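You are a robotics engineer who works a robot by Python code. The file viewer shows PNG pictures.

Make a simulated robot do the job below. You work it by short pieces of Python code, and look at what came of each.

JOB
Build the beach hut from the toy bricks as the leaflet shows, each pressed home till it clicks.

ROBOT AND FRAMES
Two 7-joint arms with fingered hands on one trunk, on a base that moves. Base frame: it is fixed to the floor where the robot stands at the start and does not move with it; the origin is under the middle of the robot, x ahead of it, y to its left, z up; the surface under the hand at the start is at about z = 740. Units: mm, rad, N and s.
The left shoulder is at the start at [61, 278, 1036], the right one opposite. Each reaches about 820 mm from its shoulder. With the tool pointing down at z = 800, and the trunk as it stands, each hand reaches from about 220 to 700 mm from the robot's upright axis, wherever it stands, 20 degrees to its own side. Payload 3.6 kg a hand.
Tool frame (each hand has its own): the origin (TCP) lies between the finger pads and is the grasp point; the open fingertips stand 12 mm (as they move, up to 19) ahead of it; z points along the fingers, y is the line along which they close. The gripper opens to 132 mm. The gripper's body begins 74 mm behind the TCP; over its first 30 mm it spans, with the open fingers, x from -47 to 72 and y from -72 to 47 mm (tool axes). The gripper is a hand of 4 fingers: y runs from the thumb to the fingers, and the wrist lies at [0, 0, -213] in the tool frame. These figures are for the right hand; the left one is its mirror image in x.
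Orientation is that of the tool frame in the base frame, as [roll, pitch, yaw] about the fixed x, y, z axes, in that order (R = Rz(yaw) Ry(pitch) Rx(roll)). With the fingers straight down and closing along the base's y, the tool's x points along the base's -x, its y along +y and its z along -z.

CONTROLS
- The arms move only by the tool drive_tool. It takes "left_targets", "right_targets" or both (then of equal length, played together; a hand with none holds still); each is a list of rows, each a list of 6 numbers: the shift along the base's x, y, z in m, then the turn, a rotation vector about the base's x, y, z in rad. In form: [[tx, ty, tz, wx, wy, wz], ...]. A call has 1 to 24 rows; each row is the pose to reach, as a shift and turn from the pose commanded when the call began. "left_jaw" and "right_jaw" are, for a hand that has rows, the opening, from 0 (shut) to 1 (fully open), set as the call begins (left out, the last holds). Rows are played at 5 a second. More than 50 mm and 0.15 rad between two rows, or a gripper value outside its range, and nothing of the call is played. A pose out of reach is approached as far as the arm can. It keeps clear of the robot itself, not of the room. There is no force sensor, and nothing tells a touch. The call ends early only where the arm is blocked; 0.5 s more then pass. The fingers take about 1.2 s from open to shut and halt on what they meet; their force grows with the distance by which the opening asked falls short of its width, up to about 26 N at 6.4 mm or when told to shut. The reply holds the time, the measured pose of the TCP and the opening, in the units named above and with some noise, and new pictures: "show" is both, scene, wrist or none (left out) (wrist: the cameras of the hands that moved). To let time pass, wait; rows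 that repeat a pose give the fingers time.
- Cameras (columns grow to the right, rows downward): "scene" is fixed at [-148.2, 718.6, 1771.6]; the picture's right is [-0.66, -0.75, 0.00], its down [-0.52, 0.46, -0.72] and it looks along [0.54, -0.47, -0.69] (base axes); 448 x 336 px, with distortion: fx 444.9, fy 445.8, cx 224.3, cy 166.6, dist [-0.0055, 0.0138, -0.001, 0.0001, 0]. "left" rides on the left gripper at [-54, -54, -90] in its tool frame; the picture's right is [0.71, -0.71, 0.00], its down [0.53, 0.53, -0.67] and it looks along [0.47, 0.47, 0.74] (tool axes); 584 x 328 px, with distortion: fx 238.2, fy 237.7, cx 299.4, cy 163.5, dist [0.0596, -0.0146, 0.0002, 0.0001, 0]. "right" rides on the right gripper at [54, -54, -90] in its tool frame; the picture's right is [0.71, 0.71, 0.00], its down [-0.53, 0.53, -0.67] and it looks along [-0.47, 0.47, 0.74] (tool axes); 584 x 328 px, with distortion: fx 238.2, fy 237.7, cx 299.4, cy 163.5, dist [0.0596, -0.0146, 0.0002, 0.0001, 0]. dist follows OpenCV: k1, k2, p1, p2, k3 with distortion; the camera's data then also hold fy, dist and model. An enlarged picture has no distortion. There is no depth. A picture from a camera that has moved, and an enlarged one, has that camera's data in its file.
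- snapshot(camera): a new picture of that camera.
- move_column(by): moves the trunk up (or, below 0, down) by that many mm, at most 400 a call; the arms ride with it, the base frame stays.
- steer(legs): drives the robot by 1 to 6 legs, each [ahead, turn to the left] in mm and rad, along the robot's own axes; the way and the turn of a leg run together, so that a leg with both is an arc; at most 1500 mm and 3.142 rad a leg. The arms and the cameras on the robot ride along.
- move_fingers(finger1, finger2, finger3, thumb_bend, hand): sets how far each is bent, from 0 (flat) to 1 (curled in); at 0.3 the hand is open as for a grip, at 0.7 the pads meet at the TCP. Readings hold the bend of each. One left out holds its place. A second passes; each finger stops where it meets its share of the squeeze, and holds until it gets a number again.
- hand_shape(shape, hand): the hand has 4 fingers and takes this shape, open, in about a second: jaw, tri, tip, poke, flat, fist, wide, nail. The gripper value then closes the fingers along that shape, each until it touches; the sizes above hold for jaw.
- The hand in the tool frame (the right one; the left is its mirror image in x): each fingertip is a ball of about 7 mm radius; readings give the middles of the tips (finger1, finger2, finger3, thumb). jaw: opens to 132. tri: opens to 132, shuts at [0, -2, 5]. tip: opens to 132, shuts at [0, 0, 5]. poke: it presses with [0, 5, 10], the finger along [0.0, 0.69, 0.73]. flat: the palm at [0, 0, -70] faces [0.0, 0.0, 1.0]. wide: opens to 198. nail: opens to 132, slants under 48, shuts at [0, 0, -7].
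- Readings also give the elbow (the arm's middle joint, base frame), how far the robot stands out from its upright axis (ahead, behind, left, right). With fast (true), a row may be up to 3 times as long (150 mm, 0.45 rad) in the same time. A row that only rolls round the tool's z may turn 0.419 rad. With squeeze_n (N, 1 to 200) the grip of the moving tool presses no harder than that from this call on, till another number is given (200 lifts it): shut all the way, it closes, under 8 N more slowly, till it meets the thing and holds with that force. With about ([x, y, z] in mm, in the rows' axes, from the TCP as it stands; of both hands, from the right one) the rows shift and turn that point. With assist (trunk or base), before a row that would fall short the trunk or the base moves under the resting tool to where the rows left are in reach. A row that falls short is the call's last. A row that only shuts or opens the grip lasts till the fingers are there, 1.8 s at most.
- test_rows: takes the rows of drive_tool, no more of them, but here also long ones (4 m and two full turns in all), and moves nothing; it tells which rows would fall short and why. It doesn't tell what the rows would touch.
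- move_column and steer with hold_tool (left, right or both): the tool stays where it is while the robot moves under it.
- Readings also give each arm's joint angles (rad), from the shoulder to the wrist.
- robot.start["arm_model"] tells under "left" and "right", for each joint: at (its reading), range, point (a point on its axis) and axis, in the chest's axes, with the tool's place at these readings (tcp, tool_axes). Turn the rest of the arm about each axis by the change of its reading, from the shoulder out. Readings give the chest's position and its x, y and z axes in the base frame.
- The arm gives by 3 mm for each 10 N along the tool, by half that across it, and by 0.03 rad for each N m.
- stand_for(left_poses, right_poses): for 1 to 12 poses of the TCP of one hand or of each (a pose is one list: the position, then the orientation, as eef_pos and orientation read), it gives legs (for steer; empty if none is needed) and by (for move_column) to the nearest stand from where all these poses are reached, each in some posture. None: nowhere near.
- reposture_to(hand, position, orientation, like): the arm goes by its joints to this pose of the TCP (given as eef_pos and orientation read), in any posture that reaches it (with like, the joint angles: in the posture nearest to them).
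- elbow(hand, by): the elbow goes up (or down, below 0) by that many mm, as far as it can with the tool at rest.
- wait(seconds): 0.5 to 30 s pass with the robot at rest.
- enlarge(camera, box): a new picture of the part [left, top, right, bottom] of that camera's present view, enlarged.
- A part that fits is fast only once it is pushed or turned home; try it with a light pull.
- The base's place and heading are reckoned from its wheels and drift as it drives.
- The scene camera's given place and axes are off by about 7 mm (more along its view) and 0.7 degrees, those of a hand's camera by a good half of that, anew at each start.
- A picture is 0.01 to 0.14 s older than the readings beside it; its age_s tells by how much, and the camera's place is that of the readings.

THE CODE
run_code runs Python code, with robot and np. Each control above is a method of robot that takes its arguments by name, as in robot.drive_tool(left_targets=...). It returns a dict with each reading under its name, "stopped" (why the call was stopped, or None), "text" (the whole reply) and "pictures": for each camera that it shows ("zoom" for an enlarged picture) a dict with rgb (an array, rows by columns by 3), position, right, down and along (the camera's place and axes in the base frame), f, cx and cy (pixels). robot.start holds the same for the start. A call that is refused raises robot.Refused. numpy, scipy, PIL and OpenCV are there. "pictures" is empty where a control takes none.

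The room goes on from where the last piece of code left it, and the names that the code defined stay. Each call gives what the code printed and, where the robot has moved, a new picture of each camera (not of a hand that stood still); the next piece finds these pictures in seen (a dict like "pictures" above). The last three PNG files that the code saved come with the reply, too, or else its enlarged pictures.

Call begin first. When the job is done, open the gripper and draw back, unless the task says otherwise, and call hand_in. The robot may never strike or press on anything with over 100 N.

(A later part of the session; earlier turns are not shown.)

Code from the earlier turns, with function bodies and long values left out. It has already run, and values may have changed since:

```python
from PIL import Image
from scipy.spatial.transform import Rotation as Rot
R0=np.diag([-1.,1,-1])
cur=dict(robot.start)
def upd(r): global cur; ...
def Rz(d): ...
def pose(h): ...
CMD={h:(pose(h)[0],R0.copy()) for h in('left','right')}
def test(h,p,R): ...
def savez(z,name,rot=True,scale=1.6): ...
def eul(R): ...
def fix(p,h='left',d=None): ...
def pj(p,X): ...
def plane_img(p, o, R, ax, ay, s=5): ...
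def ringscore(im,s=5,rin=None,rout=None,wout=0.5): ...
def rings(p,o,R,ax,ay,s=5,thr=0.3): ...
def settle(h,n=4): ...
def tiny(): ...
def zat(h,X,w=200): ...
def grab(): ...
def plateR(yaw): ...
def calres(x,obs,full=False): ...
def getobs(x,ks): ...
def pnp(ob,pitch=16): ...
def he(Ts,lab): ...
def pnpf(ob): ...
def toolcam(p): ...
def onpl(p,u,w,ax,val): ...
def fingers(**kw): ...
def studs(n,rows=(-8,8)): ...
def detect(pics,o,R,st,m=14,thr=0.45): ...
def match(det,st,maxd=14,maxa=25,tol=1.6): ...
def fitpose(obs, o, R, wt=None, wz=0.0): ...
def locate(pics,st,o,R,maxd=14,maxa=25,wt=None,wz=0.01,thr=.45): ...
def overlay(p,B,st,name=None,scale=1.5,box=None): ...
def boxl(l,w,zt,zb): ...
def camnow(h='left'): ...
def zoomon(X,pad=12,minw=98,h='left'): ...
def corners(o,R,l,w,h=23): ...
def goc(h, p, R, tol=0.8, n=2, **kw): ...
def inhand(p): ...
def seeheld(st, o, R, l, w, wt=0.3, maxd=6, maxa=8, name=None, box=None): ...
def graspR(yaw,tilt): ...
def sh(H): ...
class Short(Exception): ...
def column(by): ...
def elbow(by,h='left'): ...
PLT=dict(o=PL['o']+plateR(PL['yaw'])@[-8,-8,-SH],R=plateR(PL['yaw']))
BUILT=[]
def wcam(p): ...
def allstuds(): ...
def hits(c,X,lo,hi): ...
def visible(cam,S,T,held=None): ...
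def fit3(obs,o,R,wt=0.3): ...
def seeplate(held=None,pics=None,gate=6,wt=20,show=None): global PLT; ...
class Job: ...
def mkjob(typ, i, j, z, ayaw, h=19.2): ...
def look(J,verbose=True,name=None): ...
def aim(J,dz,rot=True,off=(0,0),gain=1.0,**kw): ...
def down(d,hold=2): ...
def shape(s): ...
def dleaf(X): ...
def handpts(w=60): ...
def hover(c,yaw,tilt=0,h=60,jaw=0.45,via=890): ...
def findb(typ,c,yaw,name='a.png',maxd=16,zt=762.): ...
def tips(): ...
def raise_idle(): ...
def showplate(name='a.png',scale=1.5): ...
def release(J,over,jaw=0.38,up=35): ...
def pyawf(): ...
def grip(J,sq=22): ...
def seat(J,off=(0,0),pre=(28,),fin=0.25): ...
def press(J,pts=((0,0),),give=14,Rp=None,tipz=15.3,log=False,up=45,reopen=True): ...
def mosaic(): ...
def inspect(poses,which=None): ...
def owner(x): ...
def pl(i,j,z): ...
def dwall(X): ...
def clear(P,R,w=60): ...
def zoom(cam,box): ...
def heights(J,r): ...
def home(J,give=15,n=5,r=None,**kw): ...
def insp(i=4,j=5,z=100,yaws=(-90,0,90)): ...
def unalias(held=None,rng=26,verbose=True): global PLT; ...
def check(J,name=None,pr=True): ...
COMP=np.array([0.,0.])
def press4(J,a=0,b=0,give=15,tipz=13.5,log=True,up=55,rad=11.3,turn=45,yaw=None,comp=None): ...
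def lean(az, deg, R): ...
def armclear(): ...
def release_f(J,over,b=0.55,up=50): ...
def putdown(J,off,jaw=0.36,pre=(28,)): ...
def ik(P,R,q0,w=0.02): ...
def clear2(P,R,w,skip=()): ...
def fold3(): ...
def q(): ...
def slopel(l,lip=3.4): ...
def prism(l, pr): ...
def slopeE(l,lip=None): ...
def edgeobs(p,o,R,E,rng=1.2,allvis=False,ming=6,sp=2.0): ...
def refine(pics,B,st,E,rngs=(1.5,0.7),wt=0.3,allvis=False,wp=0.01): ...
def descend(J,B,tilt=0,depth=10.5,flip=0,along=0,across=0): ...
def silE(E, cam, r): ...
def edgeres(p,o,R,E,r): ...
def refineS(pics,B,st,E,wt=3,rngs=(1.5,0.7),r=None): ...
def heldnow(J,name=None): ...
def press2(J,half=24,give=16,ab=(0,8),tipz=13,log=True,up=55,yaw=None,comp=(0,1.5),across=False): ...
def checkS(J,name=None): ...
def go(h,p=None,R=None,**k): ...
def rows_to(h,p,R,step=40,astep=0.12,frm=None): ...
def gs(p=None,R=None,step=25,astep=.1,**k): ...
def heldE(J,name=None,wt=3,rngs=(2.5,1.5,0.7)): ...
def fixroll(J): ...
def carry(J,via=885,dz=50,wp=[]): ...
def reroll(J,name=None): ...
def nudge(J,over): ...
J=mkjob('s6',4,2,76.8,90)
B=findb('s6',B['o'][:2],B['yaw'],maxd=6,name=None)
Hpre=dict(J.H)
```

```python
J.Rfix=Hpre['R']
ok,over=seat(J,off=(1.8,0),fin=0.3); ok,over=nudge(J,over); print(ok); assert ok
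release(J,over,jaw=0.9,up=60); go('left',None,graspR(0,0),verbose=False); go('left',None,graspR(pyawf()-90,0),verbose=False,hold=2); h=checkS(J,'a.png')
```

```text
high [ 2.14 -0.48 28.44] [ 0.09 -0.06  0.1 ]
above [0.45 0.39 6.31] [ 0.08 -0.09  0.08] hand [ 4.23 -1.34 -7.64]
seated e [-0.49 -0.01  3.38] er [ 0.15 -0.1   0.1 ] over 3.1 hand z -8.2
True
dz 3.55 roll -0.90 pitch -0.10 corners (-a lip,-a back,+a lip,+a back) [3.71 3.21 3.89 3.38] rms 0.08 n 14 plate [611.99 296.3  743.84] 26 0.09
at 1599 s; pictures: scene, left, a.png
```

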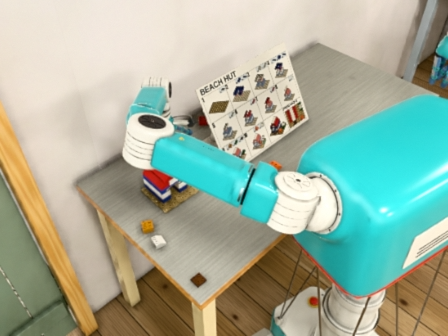

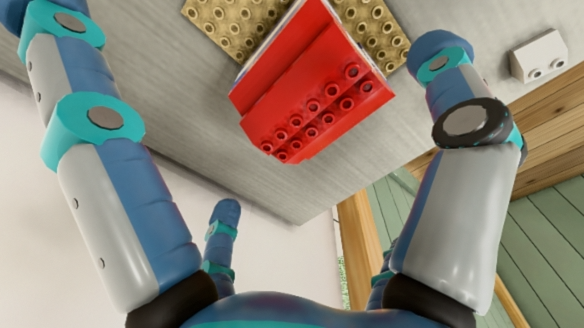

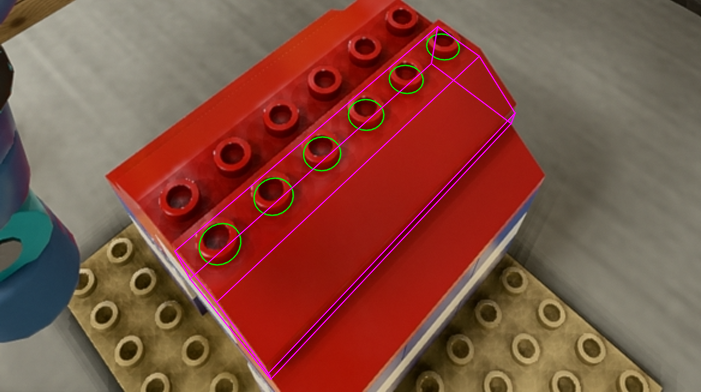

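```python
press2(J,half=16,ab=(0,-1.5),tipz=9.3,give=17,comp=(-1,0.5)); h=checkS(J,'a.png')
```

```text
press2 (0, -1.5) [(6.4, -0.8), (4.5, -0.2), (4.4, 2.2), (4.2, 4.5), (4.9, 7.7), (-1.5, 3.8), (2.9, 10.7), (3.6, 13.9), (3.1, 15.9), (3.1, 17.0)] drift [-1.17 -2.07]
plate shift [-0.75 12.18] votes 36 next 28
dz 1.73 roll -0.49 pitch -1.93 corners (-a lip,-a back,+a lip,+a back) [ 0.26 -0.02  3.48  3.21] rms 0.05 n 14 plate [624.29 296.42 744.43] 31 0.08
at 1619 s; pictures: scene, left, a.png
```

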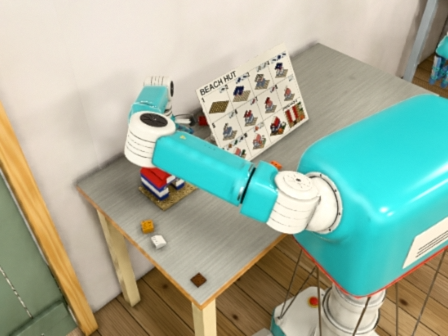

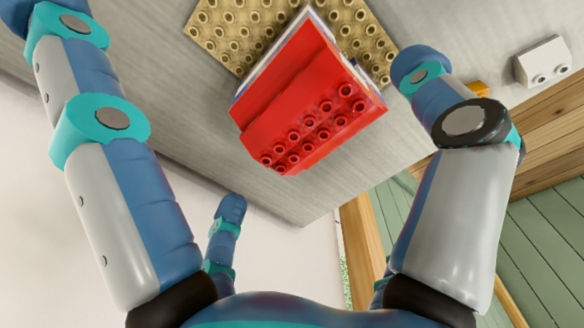

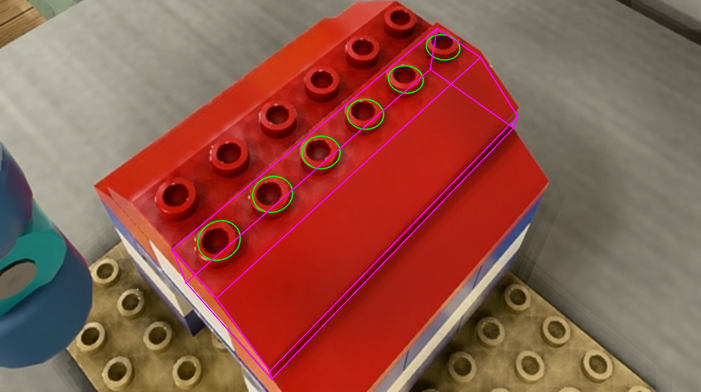

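```python
press4(J,a=16,b=16,give=17,comp=(-1,1.5),yaw=-43); h=checkS(J,'a.png')
```

```text
plate: few studs 0
plate: few studs 0
plate: few studs 0
press (16, 16) [(6.0, 1.0), (4.2, 1.7), (3.7, 3.7), (3.2, 5.7), (3.4, 8.4), (2.3, 9.8), (2.3, 12.3), (2.2, 14.7), (1.8, 16.6)] drift [-0.43 -0.52]
dz 0.61 roll -1.22 pitch -0.32 corners (-a lip,-a back,+a lip,+a back) [0.69 0.01 1.22 0.54] rms 0.03 n 21 plate [623.88 297.19 744.66] 8 0.02
at 1641 s; pictures: scene, left, a.png
```

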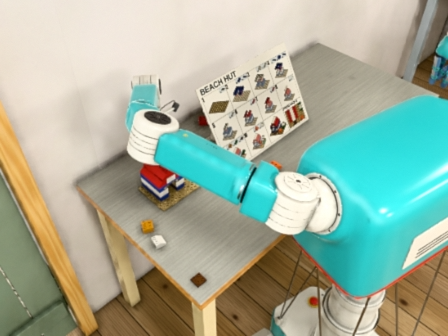

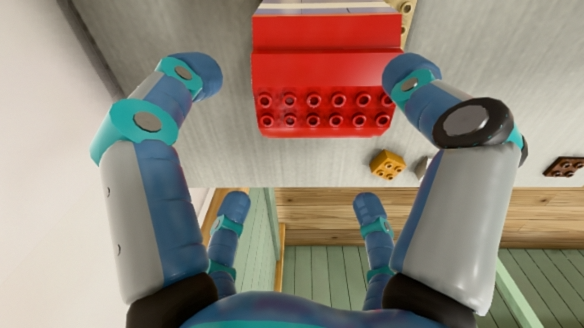

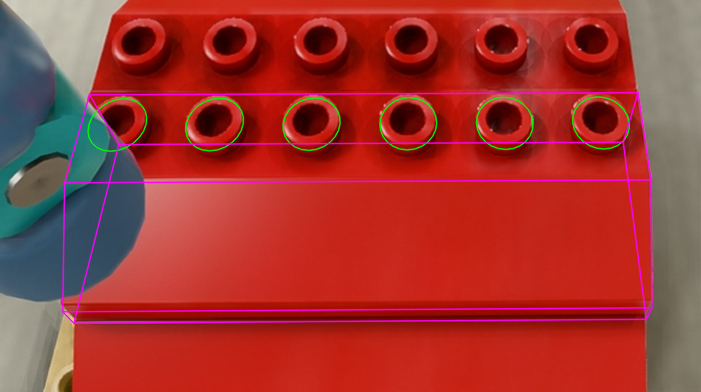

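```python
BUILT.append(J.rec)
Jr=mkjob('2x6',3,2,76.8,90)   # stands for the ridge of both slopes
def press4(J,a=0,b=0,give=15,tipz=13.5,log=True,up=55,rad=11.3,turn=45,yaw=None,comp=None,see=True):
    Rc=CMD['left'][1]; yc=np.degrees(np.arctan2(-Rc[1,0],-Rc[0,0])) if yaw is None else yaw; y0=pyawf()+turn
    yw=y0+90*np.round((yc-y0)/90+(0.1 if yc<-40 else -0.1)); Rp=graspR(yw,0)
    def at(): return PLT['o']+PLT['R']@(J.ol+J.Rl@[a,b,0])
    go('left',at()+[0,0,45],Rp,verbose=False,step=20)
    if cur['left_shape']!='jaw': shape('jaw')
    go('left',jaw=max(0,(2*rad-13)/132),hold=2,squeeze_n=200,verbose=False)
    go('left',at()+[0,0,tipz+10],Rp,step=12,hold=3,verbose=False)
    held=None if J is Jr else (PLT['o']+PLT['R']@(J.ol+[0,0,3]),PLT['R']@J.Rl,J.l,J.w,J.top)
    for i in range(4):
        if see: seeplate(held=held)
        c=at()+[0,0,tipz]; e=c+[0,0,8]-pose('left')[0]
        if np.abs(e[:2]).max()<0.6 or i==3: break
        go('left',CMD['left'][0]+e*0.9,hold=2,verbose=False)
    P0=pose('left')[0]; zoff=P0[2]-CMD['left'][0][2]; L=[]; t0=cur['left_fingertips']; xy0=CMD['left'][0][:2].copy(); g=0
    comp=COMP if comp is None else np.array(comp)
    while g<give-0.6 and CMD['left'][0][2]+zoff>c[2]-give-6:
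        d=min(2.5,give-g); go('left',np.r_[xy0+comp*max(0,g+(d if g>1 else 0))/15,CMD['left'][0][2]-d],verbose=False,hold=1,step=1.5)
        P=pose('left')[0]; g=P[2]-CMD['left'][0][2]-zoff; L.append((round(P[2]-c[2],1),round(g,1)))
        if P[2]-c[2]<-6: print('slipped?'); break
    go('left',hold=2,verbose=False); P=pose('left')[0]
    if log: print('press',(a,b),[tuple(map(float,l)) for l in L],'drift',(P-c)[:2])
    if log>1: print(t0,cur['left_fingertips'])
    go('left',np.r_[xy0,P[2]-zoff+1],step=2.0,verbose=False)
    go('left',np.r_[xy0,at()[2]+up],step=10,verbose=False,hold=1); go('left',jaw=0.75,hold=2,verbose=False)
go('left',pl(4,5,150),graspR(pyawf(),0),verbose=False,hold=2); shape('tip'); unalias(); seeplate()
press4(Jr,give=20,rad=29*1.414,tipz=1.0,log=2,comp=(-0.5,1.5),yaw=-43)
shape('tip'); go('left',jaw=0.7,verbose=False); go('left',pl(4,5,150),graspR(pyawf(),0),verbose=False,hold=2); unalias(); insp(z=150); tiny()
```

```text
press (0, 0) [(7.1, 1.6), (3.5, 0.5), (2.0, 1.5), (1.7, 3.7), (0.2, 4.7), (0.1, 7.1), (0.1, 9.6), (-0.1, 11.9), (-0.3, 14.2), (1.2, 18.2), (1.4, 20.2)] drift [-0.89  0.77]
[[-40.6, 0.3, 5.5], [0.3, 41.2, 4.9], [40.9, -0.4, 5.4], [-0.2, -41.1, 5.7]] [[-42.3, -0.1, 6.1], [-0.3, 41.5, 6.0], [40.9, 0.2, 4.5], [-0.2, -41.1, 5.7]]
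rms 0.044 plate studs 37
13 s6 (2, 2, 76.8) n 22 dz 0.51 tilt [0.11 0.31]
14 s6 (4, 2, 76.8) n 20 dz 0.76 tilt [-0.01  0.37]
at 1681 s; pictures: scene, left, a.png
```

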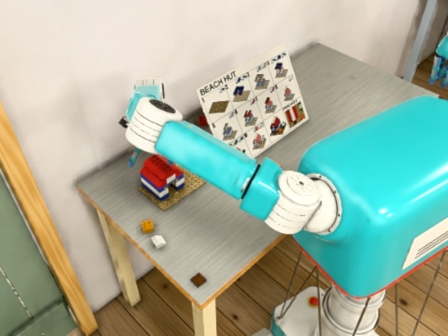

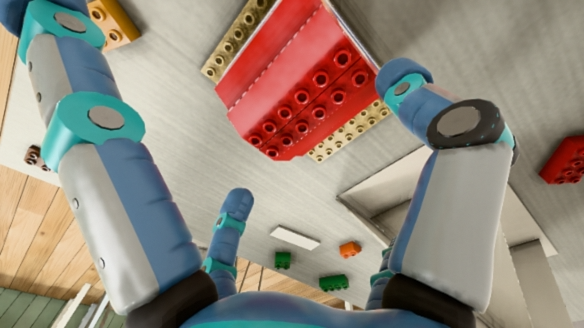

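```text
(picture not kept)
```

```python
J14=J; J13=mkjob('s6',2,2,76.8,-90)
press4(J14,a=0,b=0,give=19,comp=(-0.5,1.5),yaw=-43,see=False)
def gable(i=4,zc=70,name='a.png',d=80,w=150):
    if cur['left_shape']!='jaw': shape('jaw')
    R=graspR(pyawf()-135,0)
    go('left',pl(i,2,150)-PLT['R'][:,1]*d,R,jaw=0.7,verbose=False); go('left',pl(i,2,45)-PLT['R'][:,1]*d,R,verbose=False,hold=3)
    z=zat('left',pl(i,2,zc),w); savez(z,name,scale=2); return z
z=gable()
```

```text
press (0, 0) [(6.2, 1.2), (2.3, -0.2), (2.0, 2.0), (2.2, 4.7), (2.5, 7.5), (2.1, 9.6), (2.0, 12.0), (2.1, 14.6), (2.0, 17.0), (1.4, 18.4), (1.8, 19.4)] drift [ 0.1  -0.42]
at 1714 s; pictures: scene, left, a.png
```

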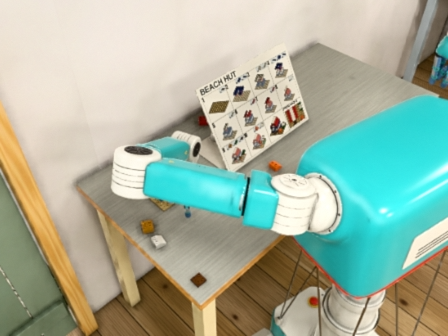

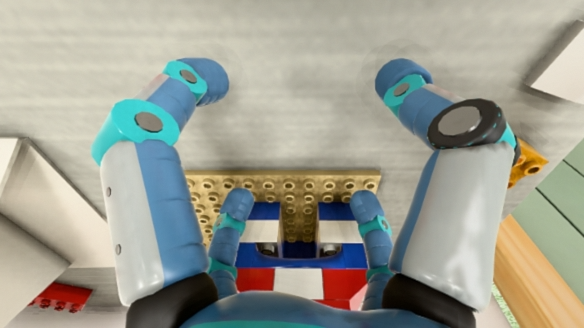

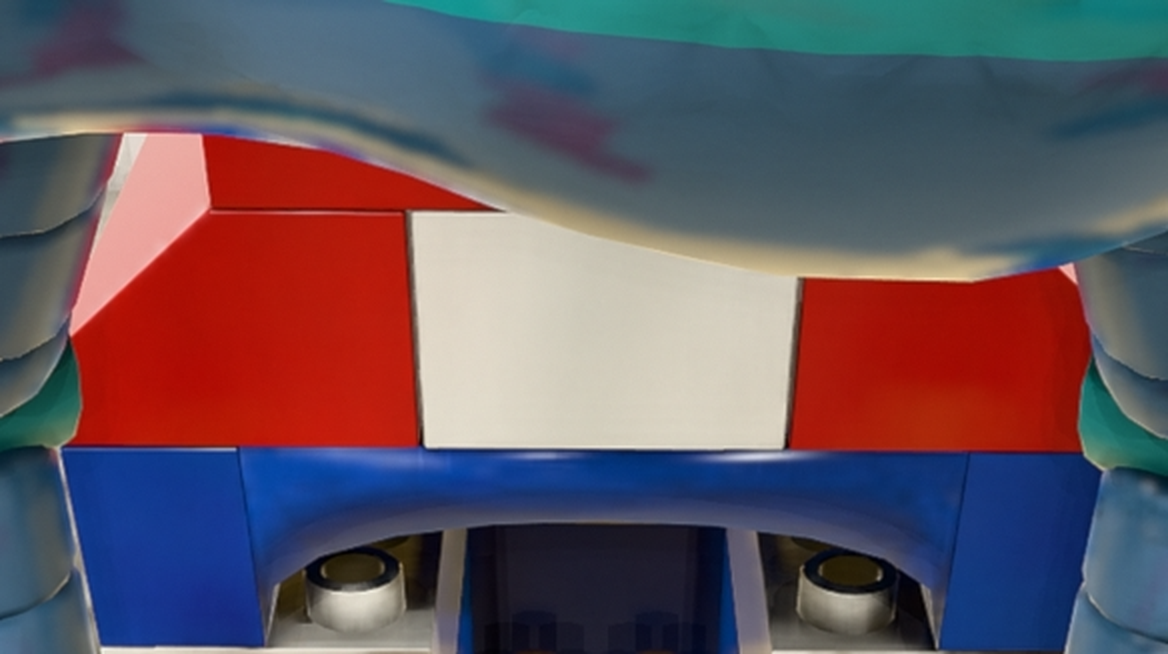

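```python
go('left',CMD['left'][0]+[0,0,32],verbose=False,hold=3)
z=zat('left',pl(4,2,82),110); savez(z,'a.png',scale=2)
```

```text
at 1715 s; pictures: scene, left, a.png
```

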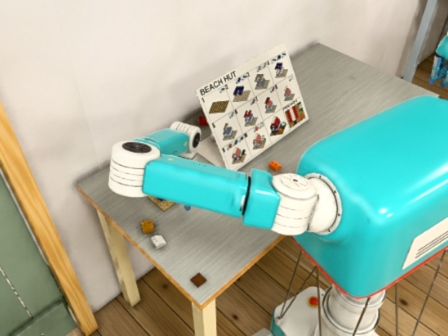

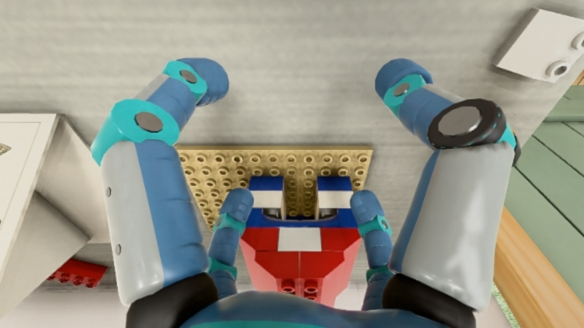

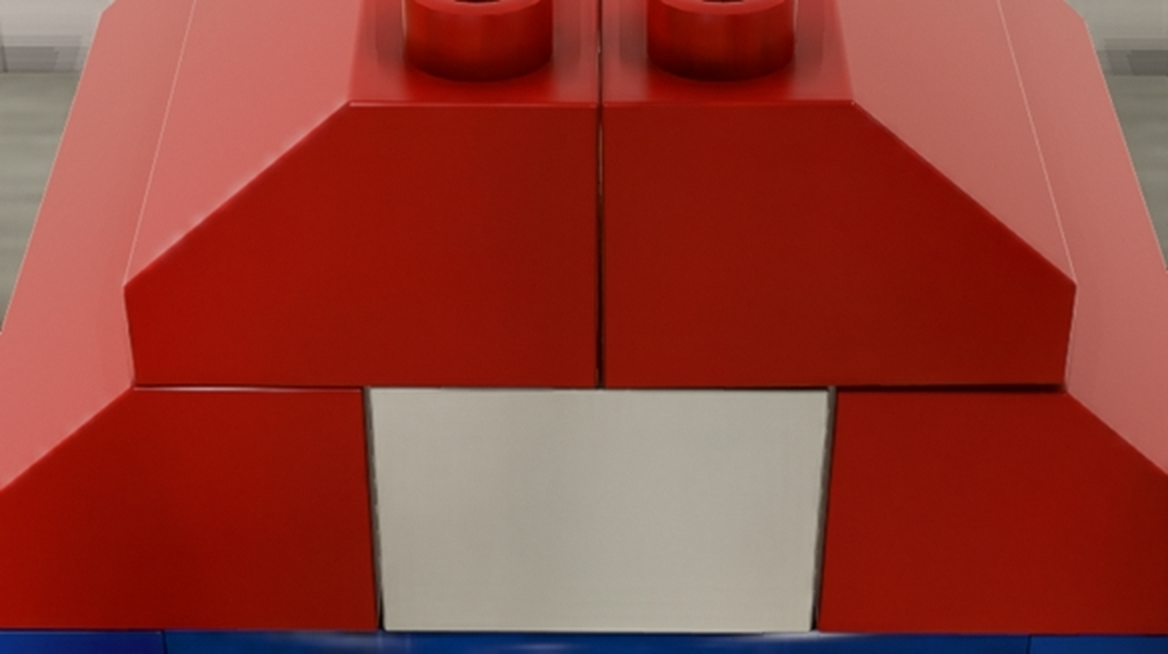

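```python
def overhut(z=150):
    go('left',[*CMD['left'][0][:2],PLT['o'][2]+z],verbose=False); go('left',pl(4,5,z),graspR(pyawf()-90,0),verbose=False,hold=2); unalias(); seeplate()
def gable(name='a.png'):
    if cur['left_shape']!='jaw': shape('jaw')
    R=graspR(pyawf()-135,0)
    go('left',pl(4,2,160)-PLT['R'][:,1]*80,R,jaw=0.7,verbose=False); go('left',pl(4,2,77)-PLT['R'][:,1]*80,R,verbose=False,hold=3)
    z=zat('left',pl(4,2,82),110); savez(z,name,scale=2); return z
overhut()
press4(Jr,give=20,rad=31*1.414,tipz=0.2,comp=(-0.5,1.5),yaw=-43,see=False)
z=gable()
```

```text
press (0, 0) [(6.7, 0.5), (3.2, -0.5), (1.3, 0.1), (-0.2, 1.1), (-0.6, 3.2), (-1.4, 4.9), (-1.7, 7.1), (-1.5, 9.8), (-1.8, 12.0), (-1.5, 14.8), (-1.4, 17.4), (-1.5, 19.8)] drift [1.08 0.21]
at 1745 s; pictures: scene, a.png
```

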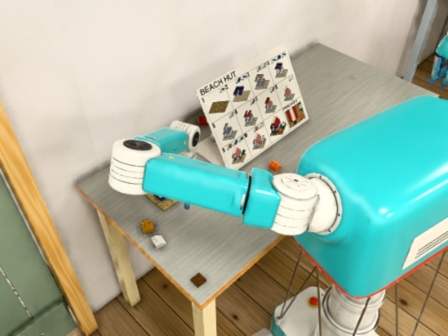

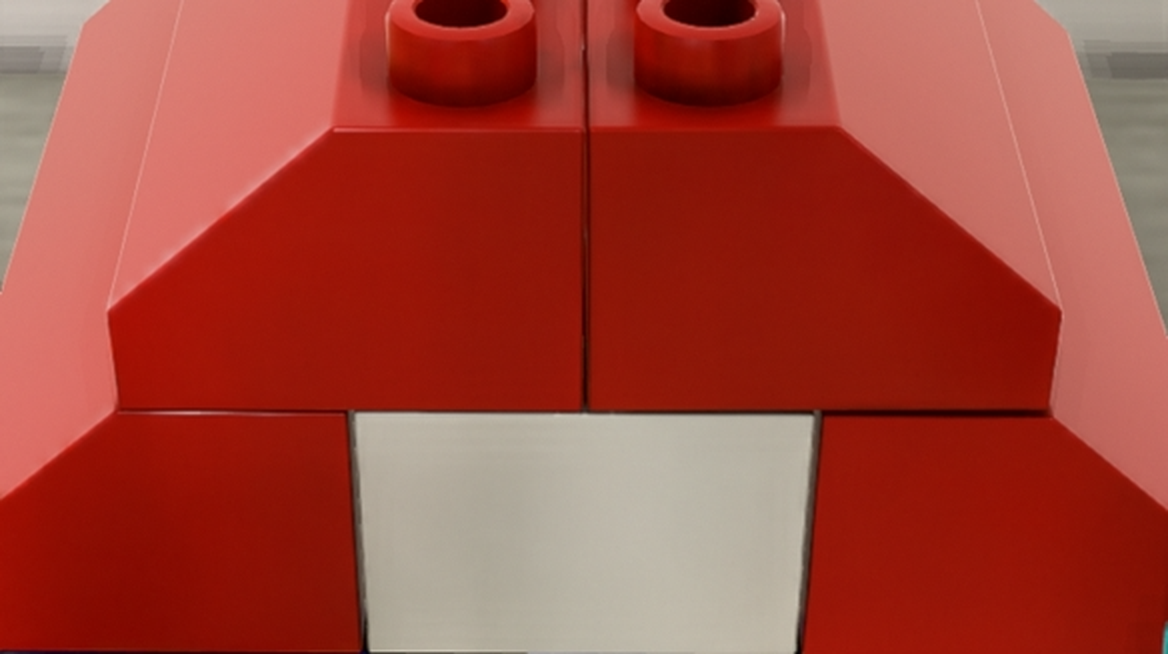

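```python
def courses(z,cols=((36,44),(52,60),(68,76),(84,92))):
    zz=wcam(z); Rf=np.c_[PLT['R'][:,0],PLT['R'][:,2],-PLT['R'][:,1]]
    im,val=plane_img(zz,pl(0,2,0),Rf,(10,118),(50,106),s=12)
    Image.fromarray(np.clip(im[::-1],0,255).astype('u1')).save('a.png')
    for c0,c1 in cols:
        pr=im[:,int((c0-10)*12):int((c1-10)*12)].mean(1); g=np.linalg.norm(np.gradient(pr,axis=0),axis=1); out=[]
        for e in(57.6,76.8,96):
            k=int((e-50)*12); w=g[k-24:k+24]; w=np.clip(w-.3*w.max(),0,None); out.append(50+(k-24+(w@np.arange(48))/w.sum())/12)
        print((c0,c1),np.array(out),np.diff(out))
    pr=im[int(10*12):int(22*12)].mean(0); g=np.linalg.norm(np.gradient(pr,axis=0),axis=1); out=[]
    for e in(48,80):
        k=int((e-10)*12); w=g[k-36:k+36]; w=np.clip(w-.3*w.max(),0,None); out.append(10+(k-36+(w@np.arange(72))/w.sum())/12)
    print('white width',out[1]-out[0])
courses(z)
overhut(); shape('tip'); go('left',jaw=0.7,verbose=False); insp(z=150)
```

```text
(36, 44) [58.74 77.6  96.03] [18.86 18.43]
(52, 60) [58.86 77.76 96.71] [18.9  18.95]
(68, 76) [59.01 77.81 97.2 ] [18.79 19.4 ]
(84, 92) [59.22 78.04 94.47] [18.82 16.44]
white width 31.455498156600974
rms 0.041 plate studs 37
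13 s6 (2, 2, 76.8) n 19 dz 0.41 tilt [ 0.03 -0.09]
14 s6 (4, 2, 76.8) n 19 dz 0.43 tilt [-0.2  -0.64]
at 1758 s; pictures: scene, left, a.png
```

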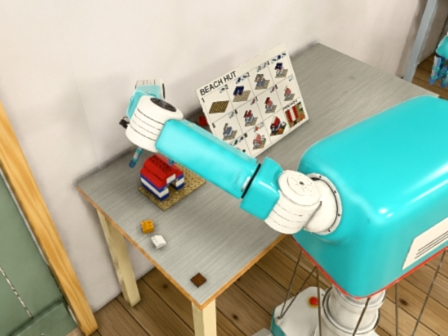

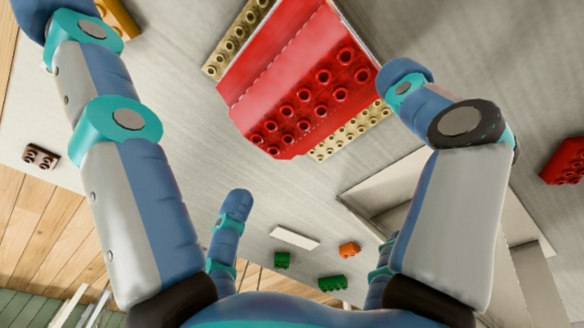

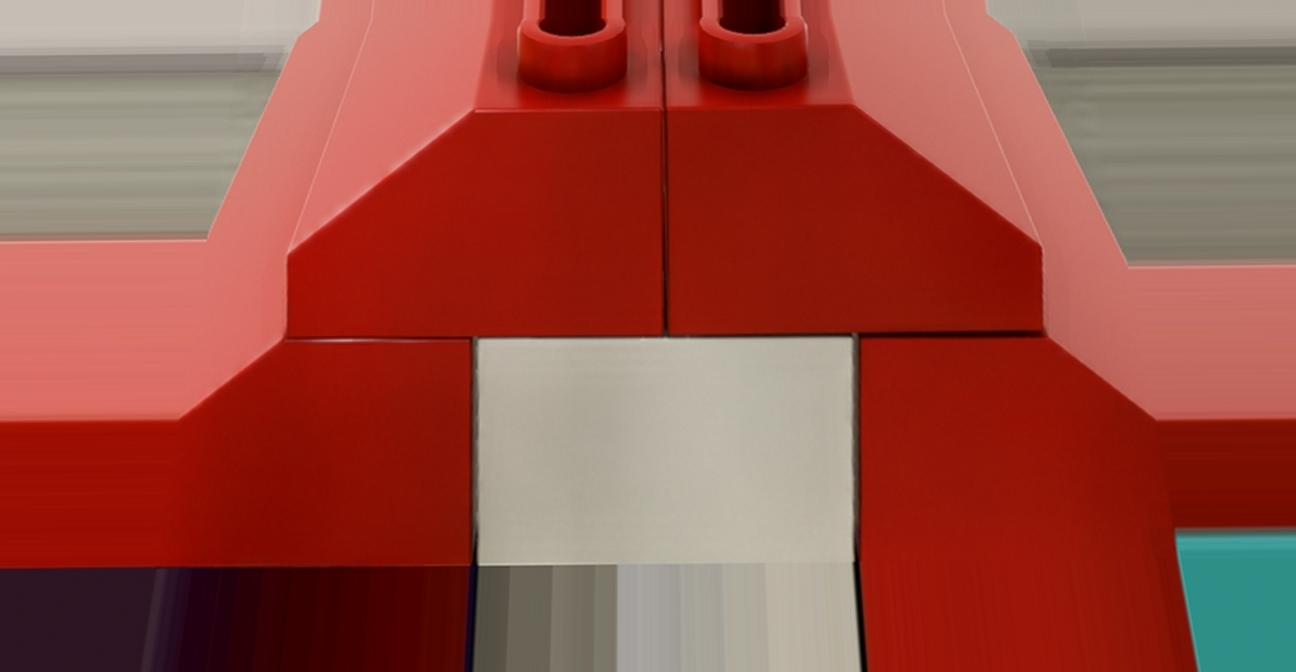

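```python
go('left',None,graspR(0,0),verbose=False); overhut()
press4(Jr,a=-7,b=1.5,give=21,rad=30*1.414,tipz=0.6,comp=(-0.5,2.0),yaw=-43,see=False)
overhut(); shape('tip'); go('left',jaw=0.7,verbose=False); insp(z=150); tiny()
```

```text
press (-7, 1.5) [(4.7, -1.3), (2.3, -1.2), (1.7, 0.7), (-0.1, 1.4), (-0.6, 3.4), (-0.6, 5.9), (-0.4, 8.6), (-0.4, 11.1), (-0.4, 13.6), (-0.4, 16.1), (-0.6, 18.4), (-0.4, 21.1)] drift [0.6 1.7]
rms 0.051 plate studs 38
13 s6 (2, 2, 76.8) n 23 dz 0.43 tilt [-0.02  0.07]
14 s6 (4, 2, 76.8) n 21 dz 0.41 tilt [-0.2  -0.13]
at 1804 s; pictures: scene, a.png
```

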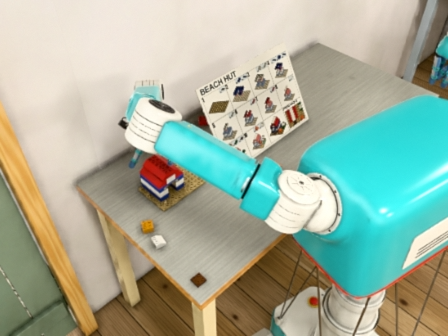

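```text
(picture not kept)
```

```python
go('left',None,graspR(0,0),verbose=False); overhut()
press4(Jr,a=-32,give=19,comp=(0,1.5),yaw=-43,see=False,log=False)
press4(Jr,a=32,give=19,comp=(0,1.5),yaw=-43,see=False,log=False)
overhut(); shape('tip'); go('left',jaw=0.7,verbose=False); insp(z=150); tiny()
```

```text
rms 0.046 plate studs 37
13 s6 (2, 2, 76.8) n 21 dz 0.28 tilt [-0.13  0.31]
14 s6 (4, 2, 76.8) n 22 dz 0.31 tilt [-0.2  -0.35]
at 1870 s; pictures: scene, a.png
```

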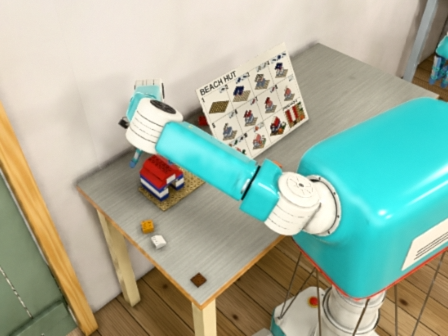

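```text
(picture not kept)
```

```python
go('left',None,graspR(0,0),verbose=False); overhut()
press4(Jr,a=-2,b=0.8,give=21,rad=28.5*1.414,tipz=1.5,comp=(-0.5,2.0),yaw=-43,see=False,log=False)
overhut(); shape('tip'); go('left',jaw=0.7,verbose=False); insp(z=150)
go('left',[560,150,890],graspR(0,0),verbose=False)
hover((480,5),-78,jaw=0.4,via=850,h=45)
def boxE(l,w,h): return prism(l,[(w/2-.1,-h),(w/2-.1,0),(-w/2+.1,0),(-w/2+.1,-h)])
ET=boxE(96,32,6.4)
g=dict(o=np.array([480,3,745.]),R=Rz(-79)); z=wcam(zoomon(corners(g['o'],g['R'],120,56,7),pad=4)); overlay(z,g,[],'a.png',scale=1.5,box=[[A,Bq] for A,Bq,_,_ in ET])
```

```text
rms 0.049 plate studs 37
13 s6 (2, 2, 76.8) n 21 dz 0.28 tilt [-0.13  0.25]
14 s6 (4, 2, 76.8) n 20 dz 0.31 tilt [-0.18 -0.42]
clear (77.4, 'kn')
q [1.712, 0.56, -1.827, 1.873, -1.559, 1.021, -1.162] elbow [498.2, 252.9, 1164.5]
at 1922 s; pictures: scene, left, a.png
```

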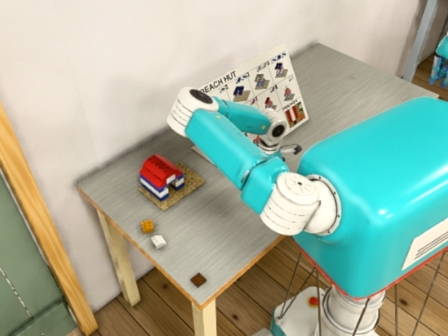

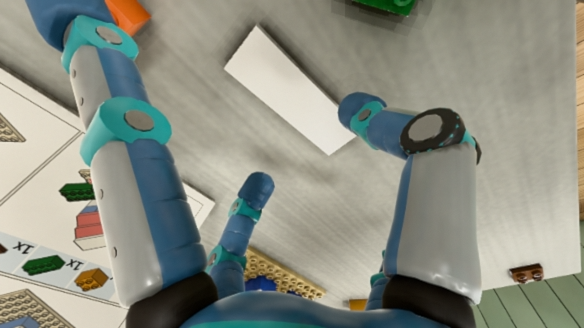

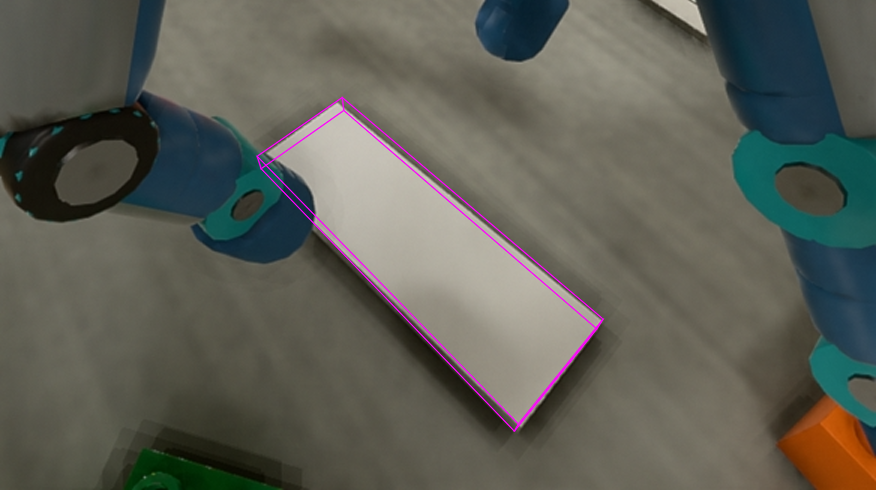

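```python
F=refineS([z],g,None,ET,wt=100,rngs=(3,1.5,.7),r=0.3); F=refineS([z],F,None,ET,wt=100,r=0.3); print(F['o'],F['yaw'],F['rms'],F['by']); Bt=F
shape('nail'); go('left',jaw=0.33,hold=3,verbose=False); tips()
savez(zoom('left',[220,90,420,230]),'a.png',rot=False,scale=1.6)
```

```text
[480.57   2.76 744.7 ] -77.79773604252478 0.02305503534300065 {0: (2, 0.12), 2: (14, 0.0), 4: (35, 0.01), 5: (14, -0.02)}
w 42.3 [0.09, 0.61, 0.1, 0.49] [[-92.1, -0.2, -6.3], [0.3, 28.4, -6.6], [91.4, -0.4, -4.5], [0.8, -28.2, -7.0]]
at 1926 s; pictures: scene, left, a.png
```

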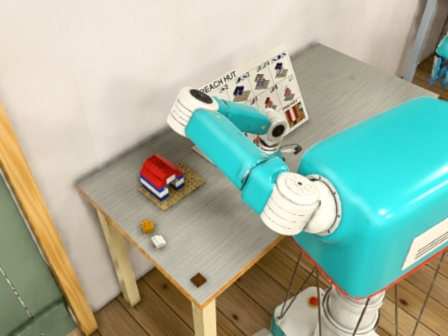

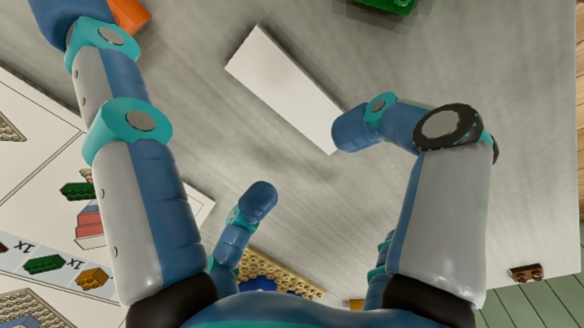

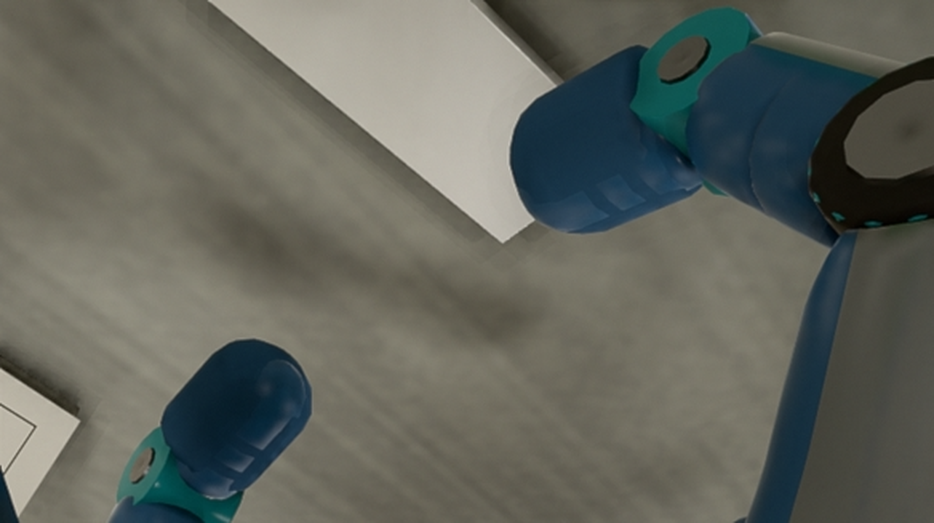

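```python
J=mkjob('t6',3,2,96.0,90,h=6.4); J.E=ET
Rg=graspR(Bt['yaw'],0); Pg=Bt['o']+[0,0,-6.4]
goc('left',Pg+[0,0,16],Rg,step=10)
P,Rt=pose('left'); J.H=dict(o=Rt.T@(Bt['o']-P),R=Rt.T@Bt['R']); BEV=0.3; sh(heldE(J,wt=30))
go('left',CMD['left'][0]+Rt@[J.H['o'][0],J.H['o'][1]-.5,0],hold=2,verbose=False); J.H['o'][:2]=[0,.5]
z0=None
for i in range(9):
    down(3 if i<3 else 1.5); J.H['o'][2]-=(3 if i<3 else 1.5); H=heldE(J,wt=30); print('cmd %.1f'%(CMD['left'][0][2]-Pg[2]),'tile top in tool',H['o'],np.array(cur['left_fingertips'])[:,2])
    if i>3 and z0-H['o'][2]<0.5: break
    z0=H['o'][2]
heldE(J,'a.png',wt=30);
```

```text
o [ 0.62 -0.32  8.32] rot [-0.51 -1.03  0.46] rms 0.028 n 0
cmd 11.7 tile top in tool [0.18 2.1  6.6 ] [-6.3 -6.6 -7.8 -7. ]
cmd 8.7 tile top in tool [-0.72  1.3   3.9 ] [-6.3 -6.6 -7.8 -7. ]
cmd 5.7 tile top in tool [0.3  1.06 1.04] [-6.3 -6.6 -7.8 -7. ]
cmd 4.2 tile top in tool [ 0.28  2.23 -0.58] [-6.3 -6.6 -7.8 -7. ]
cmd 2.7 tile top in tool [ 0.09  1.39 -2.29] [-6.3 -6.6 -7.8 -7. ]
cmd 1.2 tile top in tool [ 0.91  1.78 -3.41] [-7.3 -6.6 -7.8 -7. ]
cmd -0.3 tile top in tool [ 0.85  1.95 -3.43] [-7.  -6.6 -7.4 -7. ]
at 1936 s; pictures: scene, left, a.png
```

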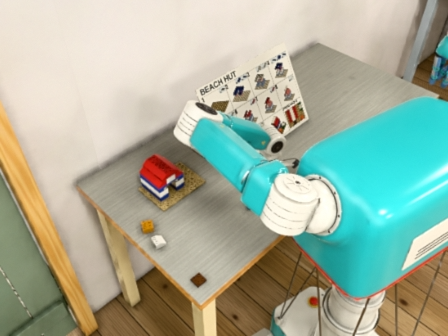

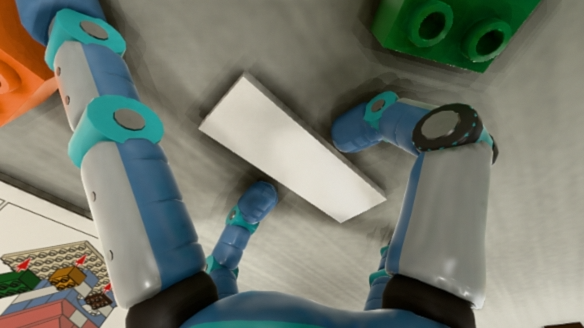

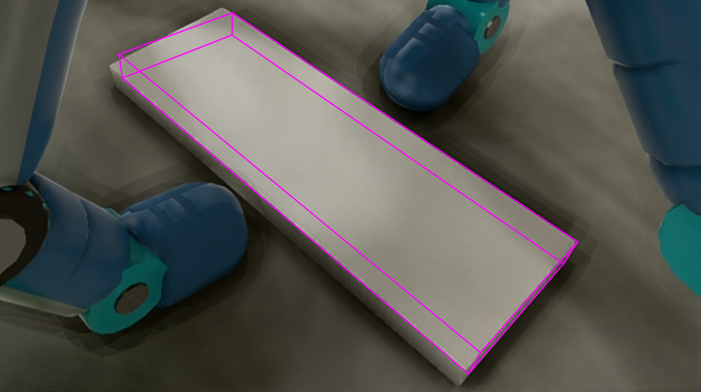

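```python
def topE(l,w,cam):
    c=[np.array([a*l/2,b*w/2,0.]) for a,b in((-1,-1),(1,-1),(1,1),(-1,1))]; up=np.array([0,0,1.])
    return [(c[k],c[(k+1)%4],up,-up) for k in range(4)]
TW=(95.3,31.3)
def fittop(z,H,wt=0.3,rngs=(3.5,2,1,.6)):
    return refine([z],H,None,topE(*TW,None),rngs=rngs,wt=wt,wp=0.002)
def heldT(J,name=None,wt=0.3,rngs=(2,1,.6)):
    P,Rt=pose('left'); z=toolcam(zoomon(corners(J.H['o'],J.H['R'],J.l,J.w,J.top)@Rt.T+P,pad=8))
    F=fittop(z,J.H,wt,rngs); F['n']=F['ne']; J.H=F; J.z=z
    if name: overlay(z,F,[],name,scale=1.4,box=boxl(*TW,0,-6.4))
    return F
P,Rt=pose('left'); J.H=dict(o=np.array([0,0.5,-6.]),R=Rt.T@Bt['R'])
sh(heldT(J,wt=30,rngs=(3.5,2,1))); print(J.H['by']); sh(heldT(J,'a.png')); print(J.H['by'], np.degrees(Rot.from_matrix(Rt.T@Bt['R']@R0).as_rotvec()))
```

```text
o [-0.21 -1.84 -5.58] rot [-0.16  0.22  0.04] rms 0.018 n 117
{0: (46, 0.0), 1: (14, -0.0), 2: (46, 0.0), 3: (14, -0.0)}
o [-0.22 -1.83 -5.55] rot [-0.17  0.23  0.05] rms 0.017 n 117
{0: (46, 0.0), 1: (12, -0.0), 2: (46, 0.0), 3: (14, 0.0)} [-0.08  0.25  0.13]
at 1936 s; pictures: a.png
```

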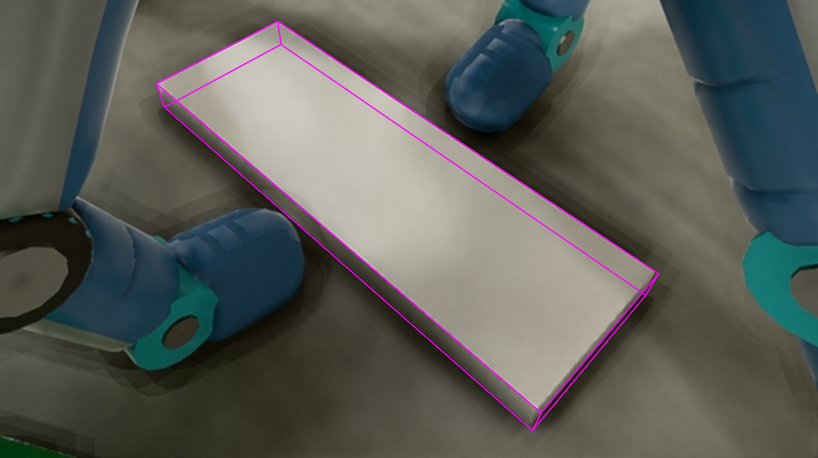

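```python
go('left',CMD['left'][0]+[0,0,2.5],verbose=False,hold=1); go('left',CMD['left'][0]+Rt@[0,-2.1,0],verbose=False,hold=1); down(2.0); J.H['o'][1]=0; sh(heldT(J))
go('left',jaw=0,squeeze_n=8,verbose=False); tips(); sh(heldT(J,rngs=(4,2,1,.6)))
go('left',CMD['left'][0]+[0,0,5],step=5,hold=2,verbose=False); tips(); sh(heldT(J,'a.png',rngs=(4,2,1,.6)))
```

```text
o [-0.44  0.58 -5.41] rot [-0.22  0.15  0.09] rms 0.013 n 118
w 28.9 [0.05, 0.66, 0.07, 0.56] [[-97.2, -0.2, -10.2], [0.5, 22.1, -5.9], [94.6, 0.0, -7.4], [-0.8, -19.9, -5.9]]
o [-0.39  0.43 -5.04] rot [-0.26  0.12  0.02] rms 0.020 n 110
w 27.0 [0.18, 0.67, 0.16, 0.55] [[-83.8, -0.4, -1.7], [-0.3, 20.0, -7.4], [85.9, -0.3, -1.1], [0.2, -20.3, -7.3]]
o [-0.69 -2.63 -4.58] rot [-3.3  -0.23  0.14] rms 0.022 n 96
at 1941 s; pictures: scene, left, a.png
```

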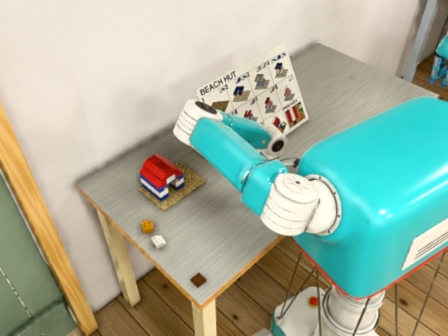

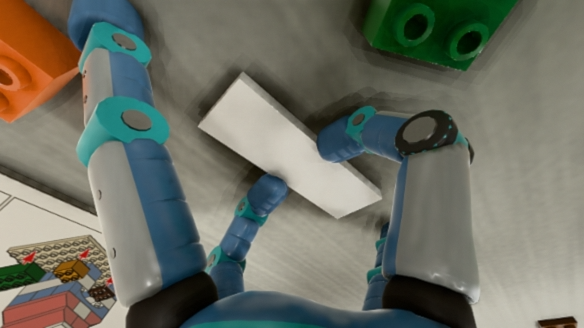

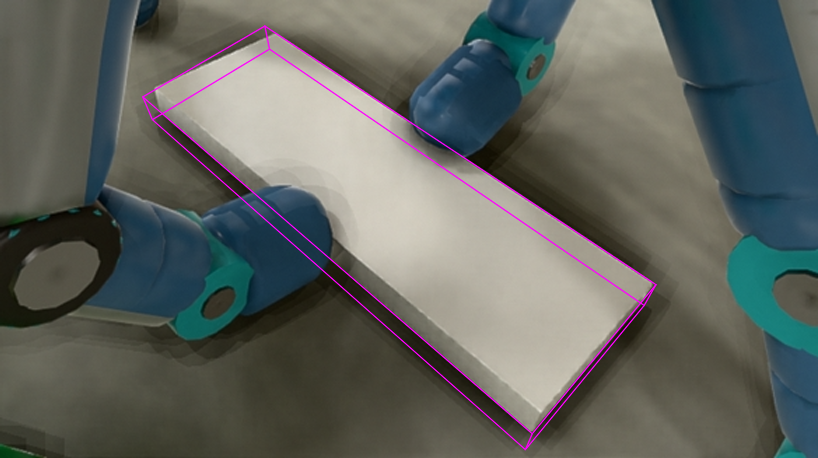

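```python
def tileE(cam):
    E=topE(*TW,None); up=np.array([0,0,1.]); l,w=95.6,31.6
    for n,A,Bq in (([0,-1,0],[-l/2,-w/2],[l/2,-w/2]),([0,1,0],[-l/2,w/2],[l/2,w/2]),([-1,0,0],[-l/2,-w/2],[-l/2,w/2]),([1,0,0],[l/2,-w/2],[l/2,w/2])):
        v=cam-np.r_[(np.array(A)+Bq)/2,-6.4]
        if v@n/np.linalg.norm(v)>0.3: E.append((np.r_[A,-6.25],np.r_[Bq,-6.25],up,-up))
    return E
def fittop(z,H,wt=0.3,rngs=(1.3,.8,.5)):
    cam=H['R'].T@(z['position']-H['o']); return refine([z],H,None,tileE(cam),rngs=rngs,wt=wt,wp=0.002)
def heldT(J,name=None,wt=0.3,rngs=(1.3,.8,.5),search=True):
    P,Rt=pose('left'); z=toolcam(zoomon(corners(J.H['o'],J.H['R'],J.l,J.w,J.top)@Rt.T+P,pad=8))
    F=fittop(z,J.H,wt,rngs)
    if search and F['ne']<120:
        for d in([0,0,2],[0,0,-2],[0,2,0],[0,-2,0],[0,0,4]):
            G=fittop(z,dict(o=J.H['o']+d,R=J.H['R']),wt,(2,)+rngs)
            if G['ne']>F['ne']+5: F=G
    F['n']=F['ne']; J.H=F; J.z=z
    if name: overlay(z,F,[],name,scale=1.4,box=boxl(*TW,0,-6.4))
    return F
J.H=dict(o=np.array([-.4,.4,-5.]),R=Rt.T@Bt['R']); sh(heldT(J)); print(J.H['by'])
raise_idle(); tips(); sh(heldT(J))
go('left',CMD['left'][0]+[0,0,4],step=5,hold=2,verbose=False); upd(robot.wait(seconds=3)); tips(); sh(heldT(J,'a.png'))
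```

```text
o [-0.46  0.61 -2.6 ] rot [ 3.59  0.43 -0.31] rms 0.060 n 140
{0: (35, -0.11), 1: (14, -0.03), 2: (45, 0.02), 3: (14, -0.04), 4: (38, 0.12)}
w 80.7 [0.09, 0.67, 0.07, 0.55] [[-94.3, 0.4, -8.0], [-0.3, 20.0, -7.4], [94.6, 0.0, -7.8], [0.2, -20.3, -7.3]]
o [-0.44  0.64 -2.55] rot [ 3.57  0.44 -0.32] rms 0.055 n 142
w 81.1 [0.09, 0.67, 0.06, 0.55] [[-94.3, 0.4, -8.0], [-0.3, 20.0, -7.4], [95.8, 0.0, -9.5], [0.2, -20.3, -7.3]]
o [-0.5   0.56 -2.71] rot [ 3.76  0.34 -0.22] rms 0.057 n 142
at 1946 s; pictures: scene, left, a.png
```

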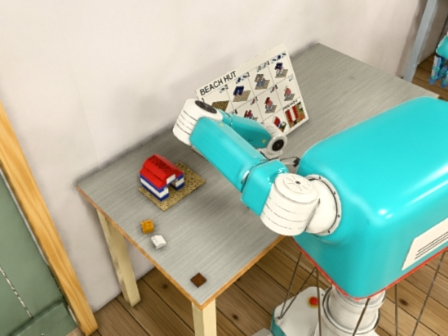

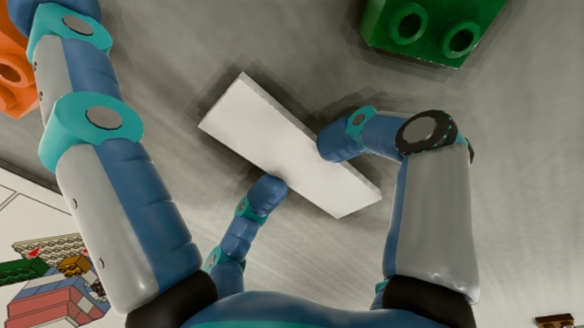

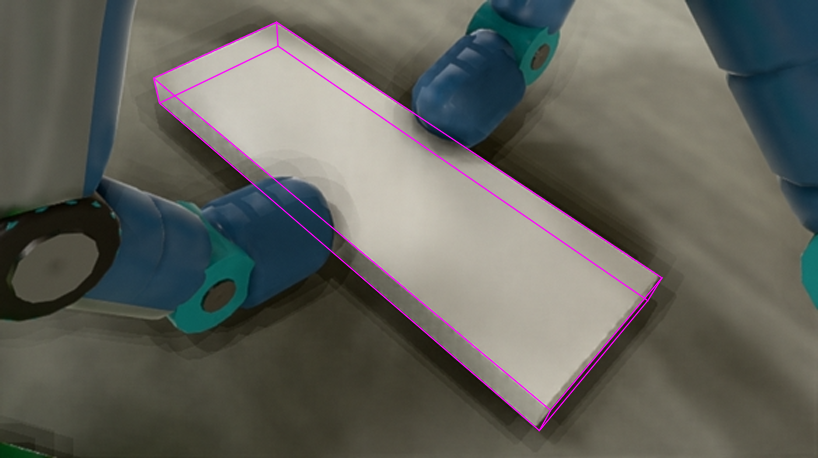

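```python
_heldnow=heldnow
def heldnow(J,name=None):
    if J.typ[0]=='t':
        H=heldT(J,name)
        if H['ne']<90: raise Exception('tile not seen well %d'%H['ne'])
        return H
    return _heldnow(J,name)
gs(CMD['left'][0]+[0,0,25],step=8); sh(heldnow(J))
gs([510,200,785],graspR(-10,0),step=20,astep=.08); sh(heldnow(J))
gs([530,220,880],step=15); sh(heldnow(J))
carry(J,via=885,dz=35); look(J,name='b.png'); showplate(scale=1.3)
```

```text
o [-0.49  0.58 -2.63] rot [ 3.75  0.42 -0.3 ] rms 0.065 n 134
o [-0.49  0.6  -2.56] rot [ 3.45  0.37 -0.34] rms 0.061 n 136
o [-0.52  0.59 -2.57] rot [ 3.5   0.33 -0.33] rms 0.066 n 121
q [1.686, 0.974, -1.845, 1.285, -1.243, 1.243, -0.801] [472.5, 378.1, 1185.1]
plate shift [-1.78  2.23] votes 14 next 13
e [ 0.56 -1.54 34.42] er [ 0.17  0.34 -0.01] | hand [-0.59  0.62 -2.45] 122 0.04 | plate [623.82 298.55 744.79] 11 0.07 | give [ 0.25  1.04 -0.63]
at 1960 s; pictures: scene, left, b.png, a.png
```

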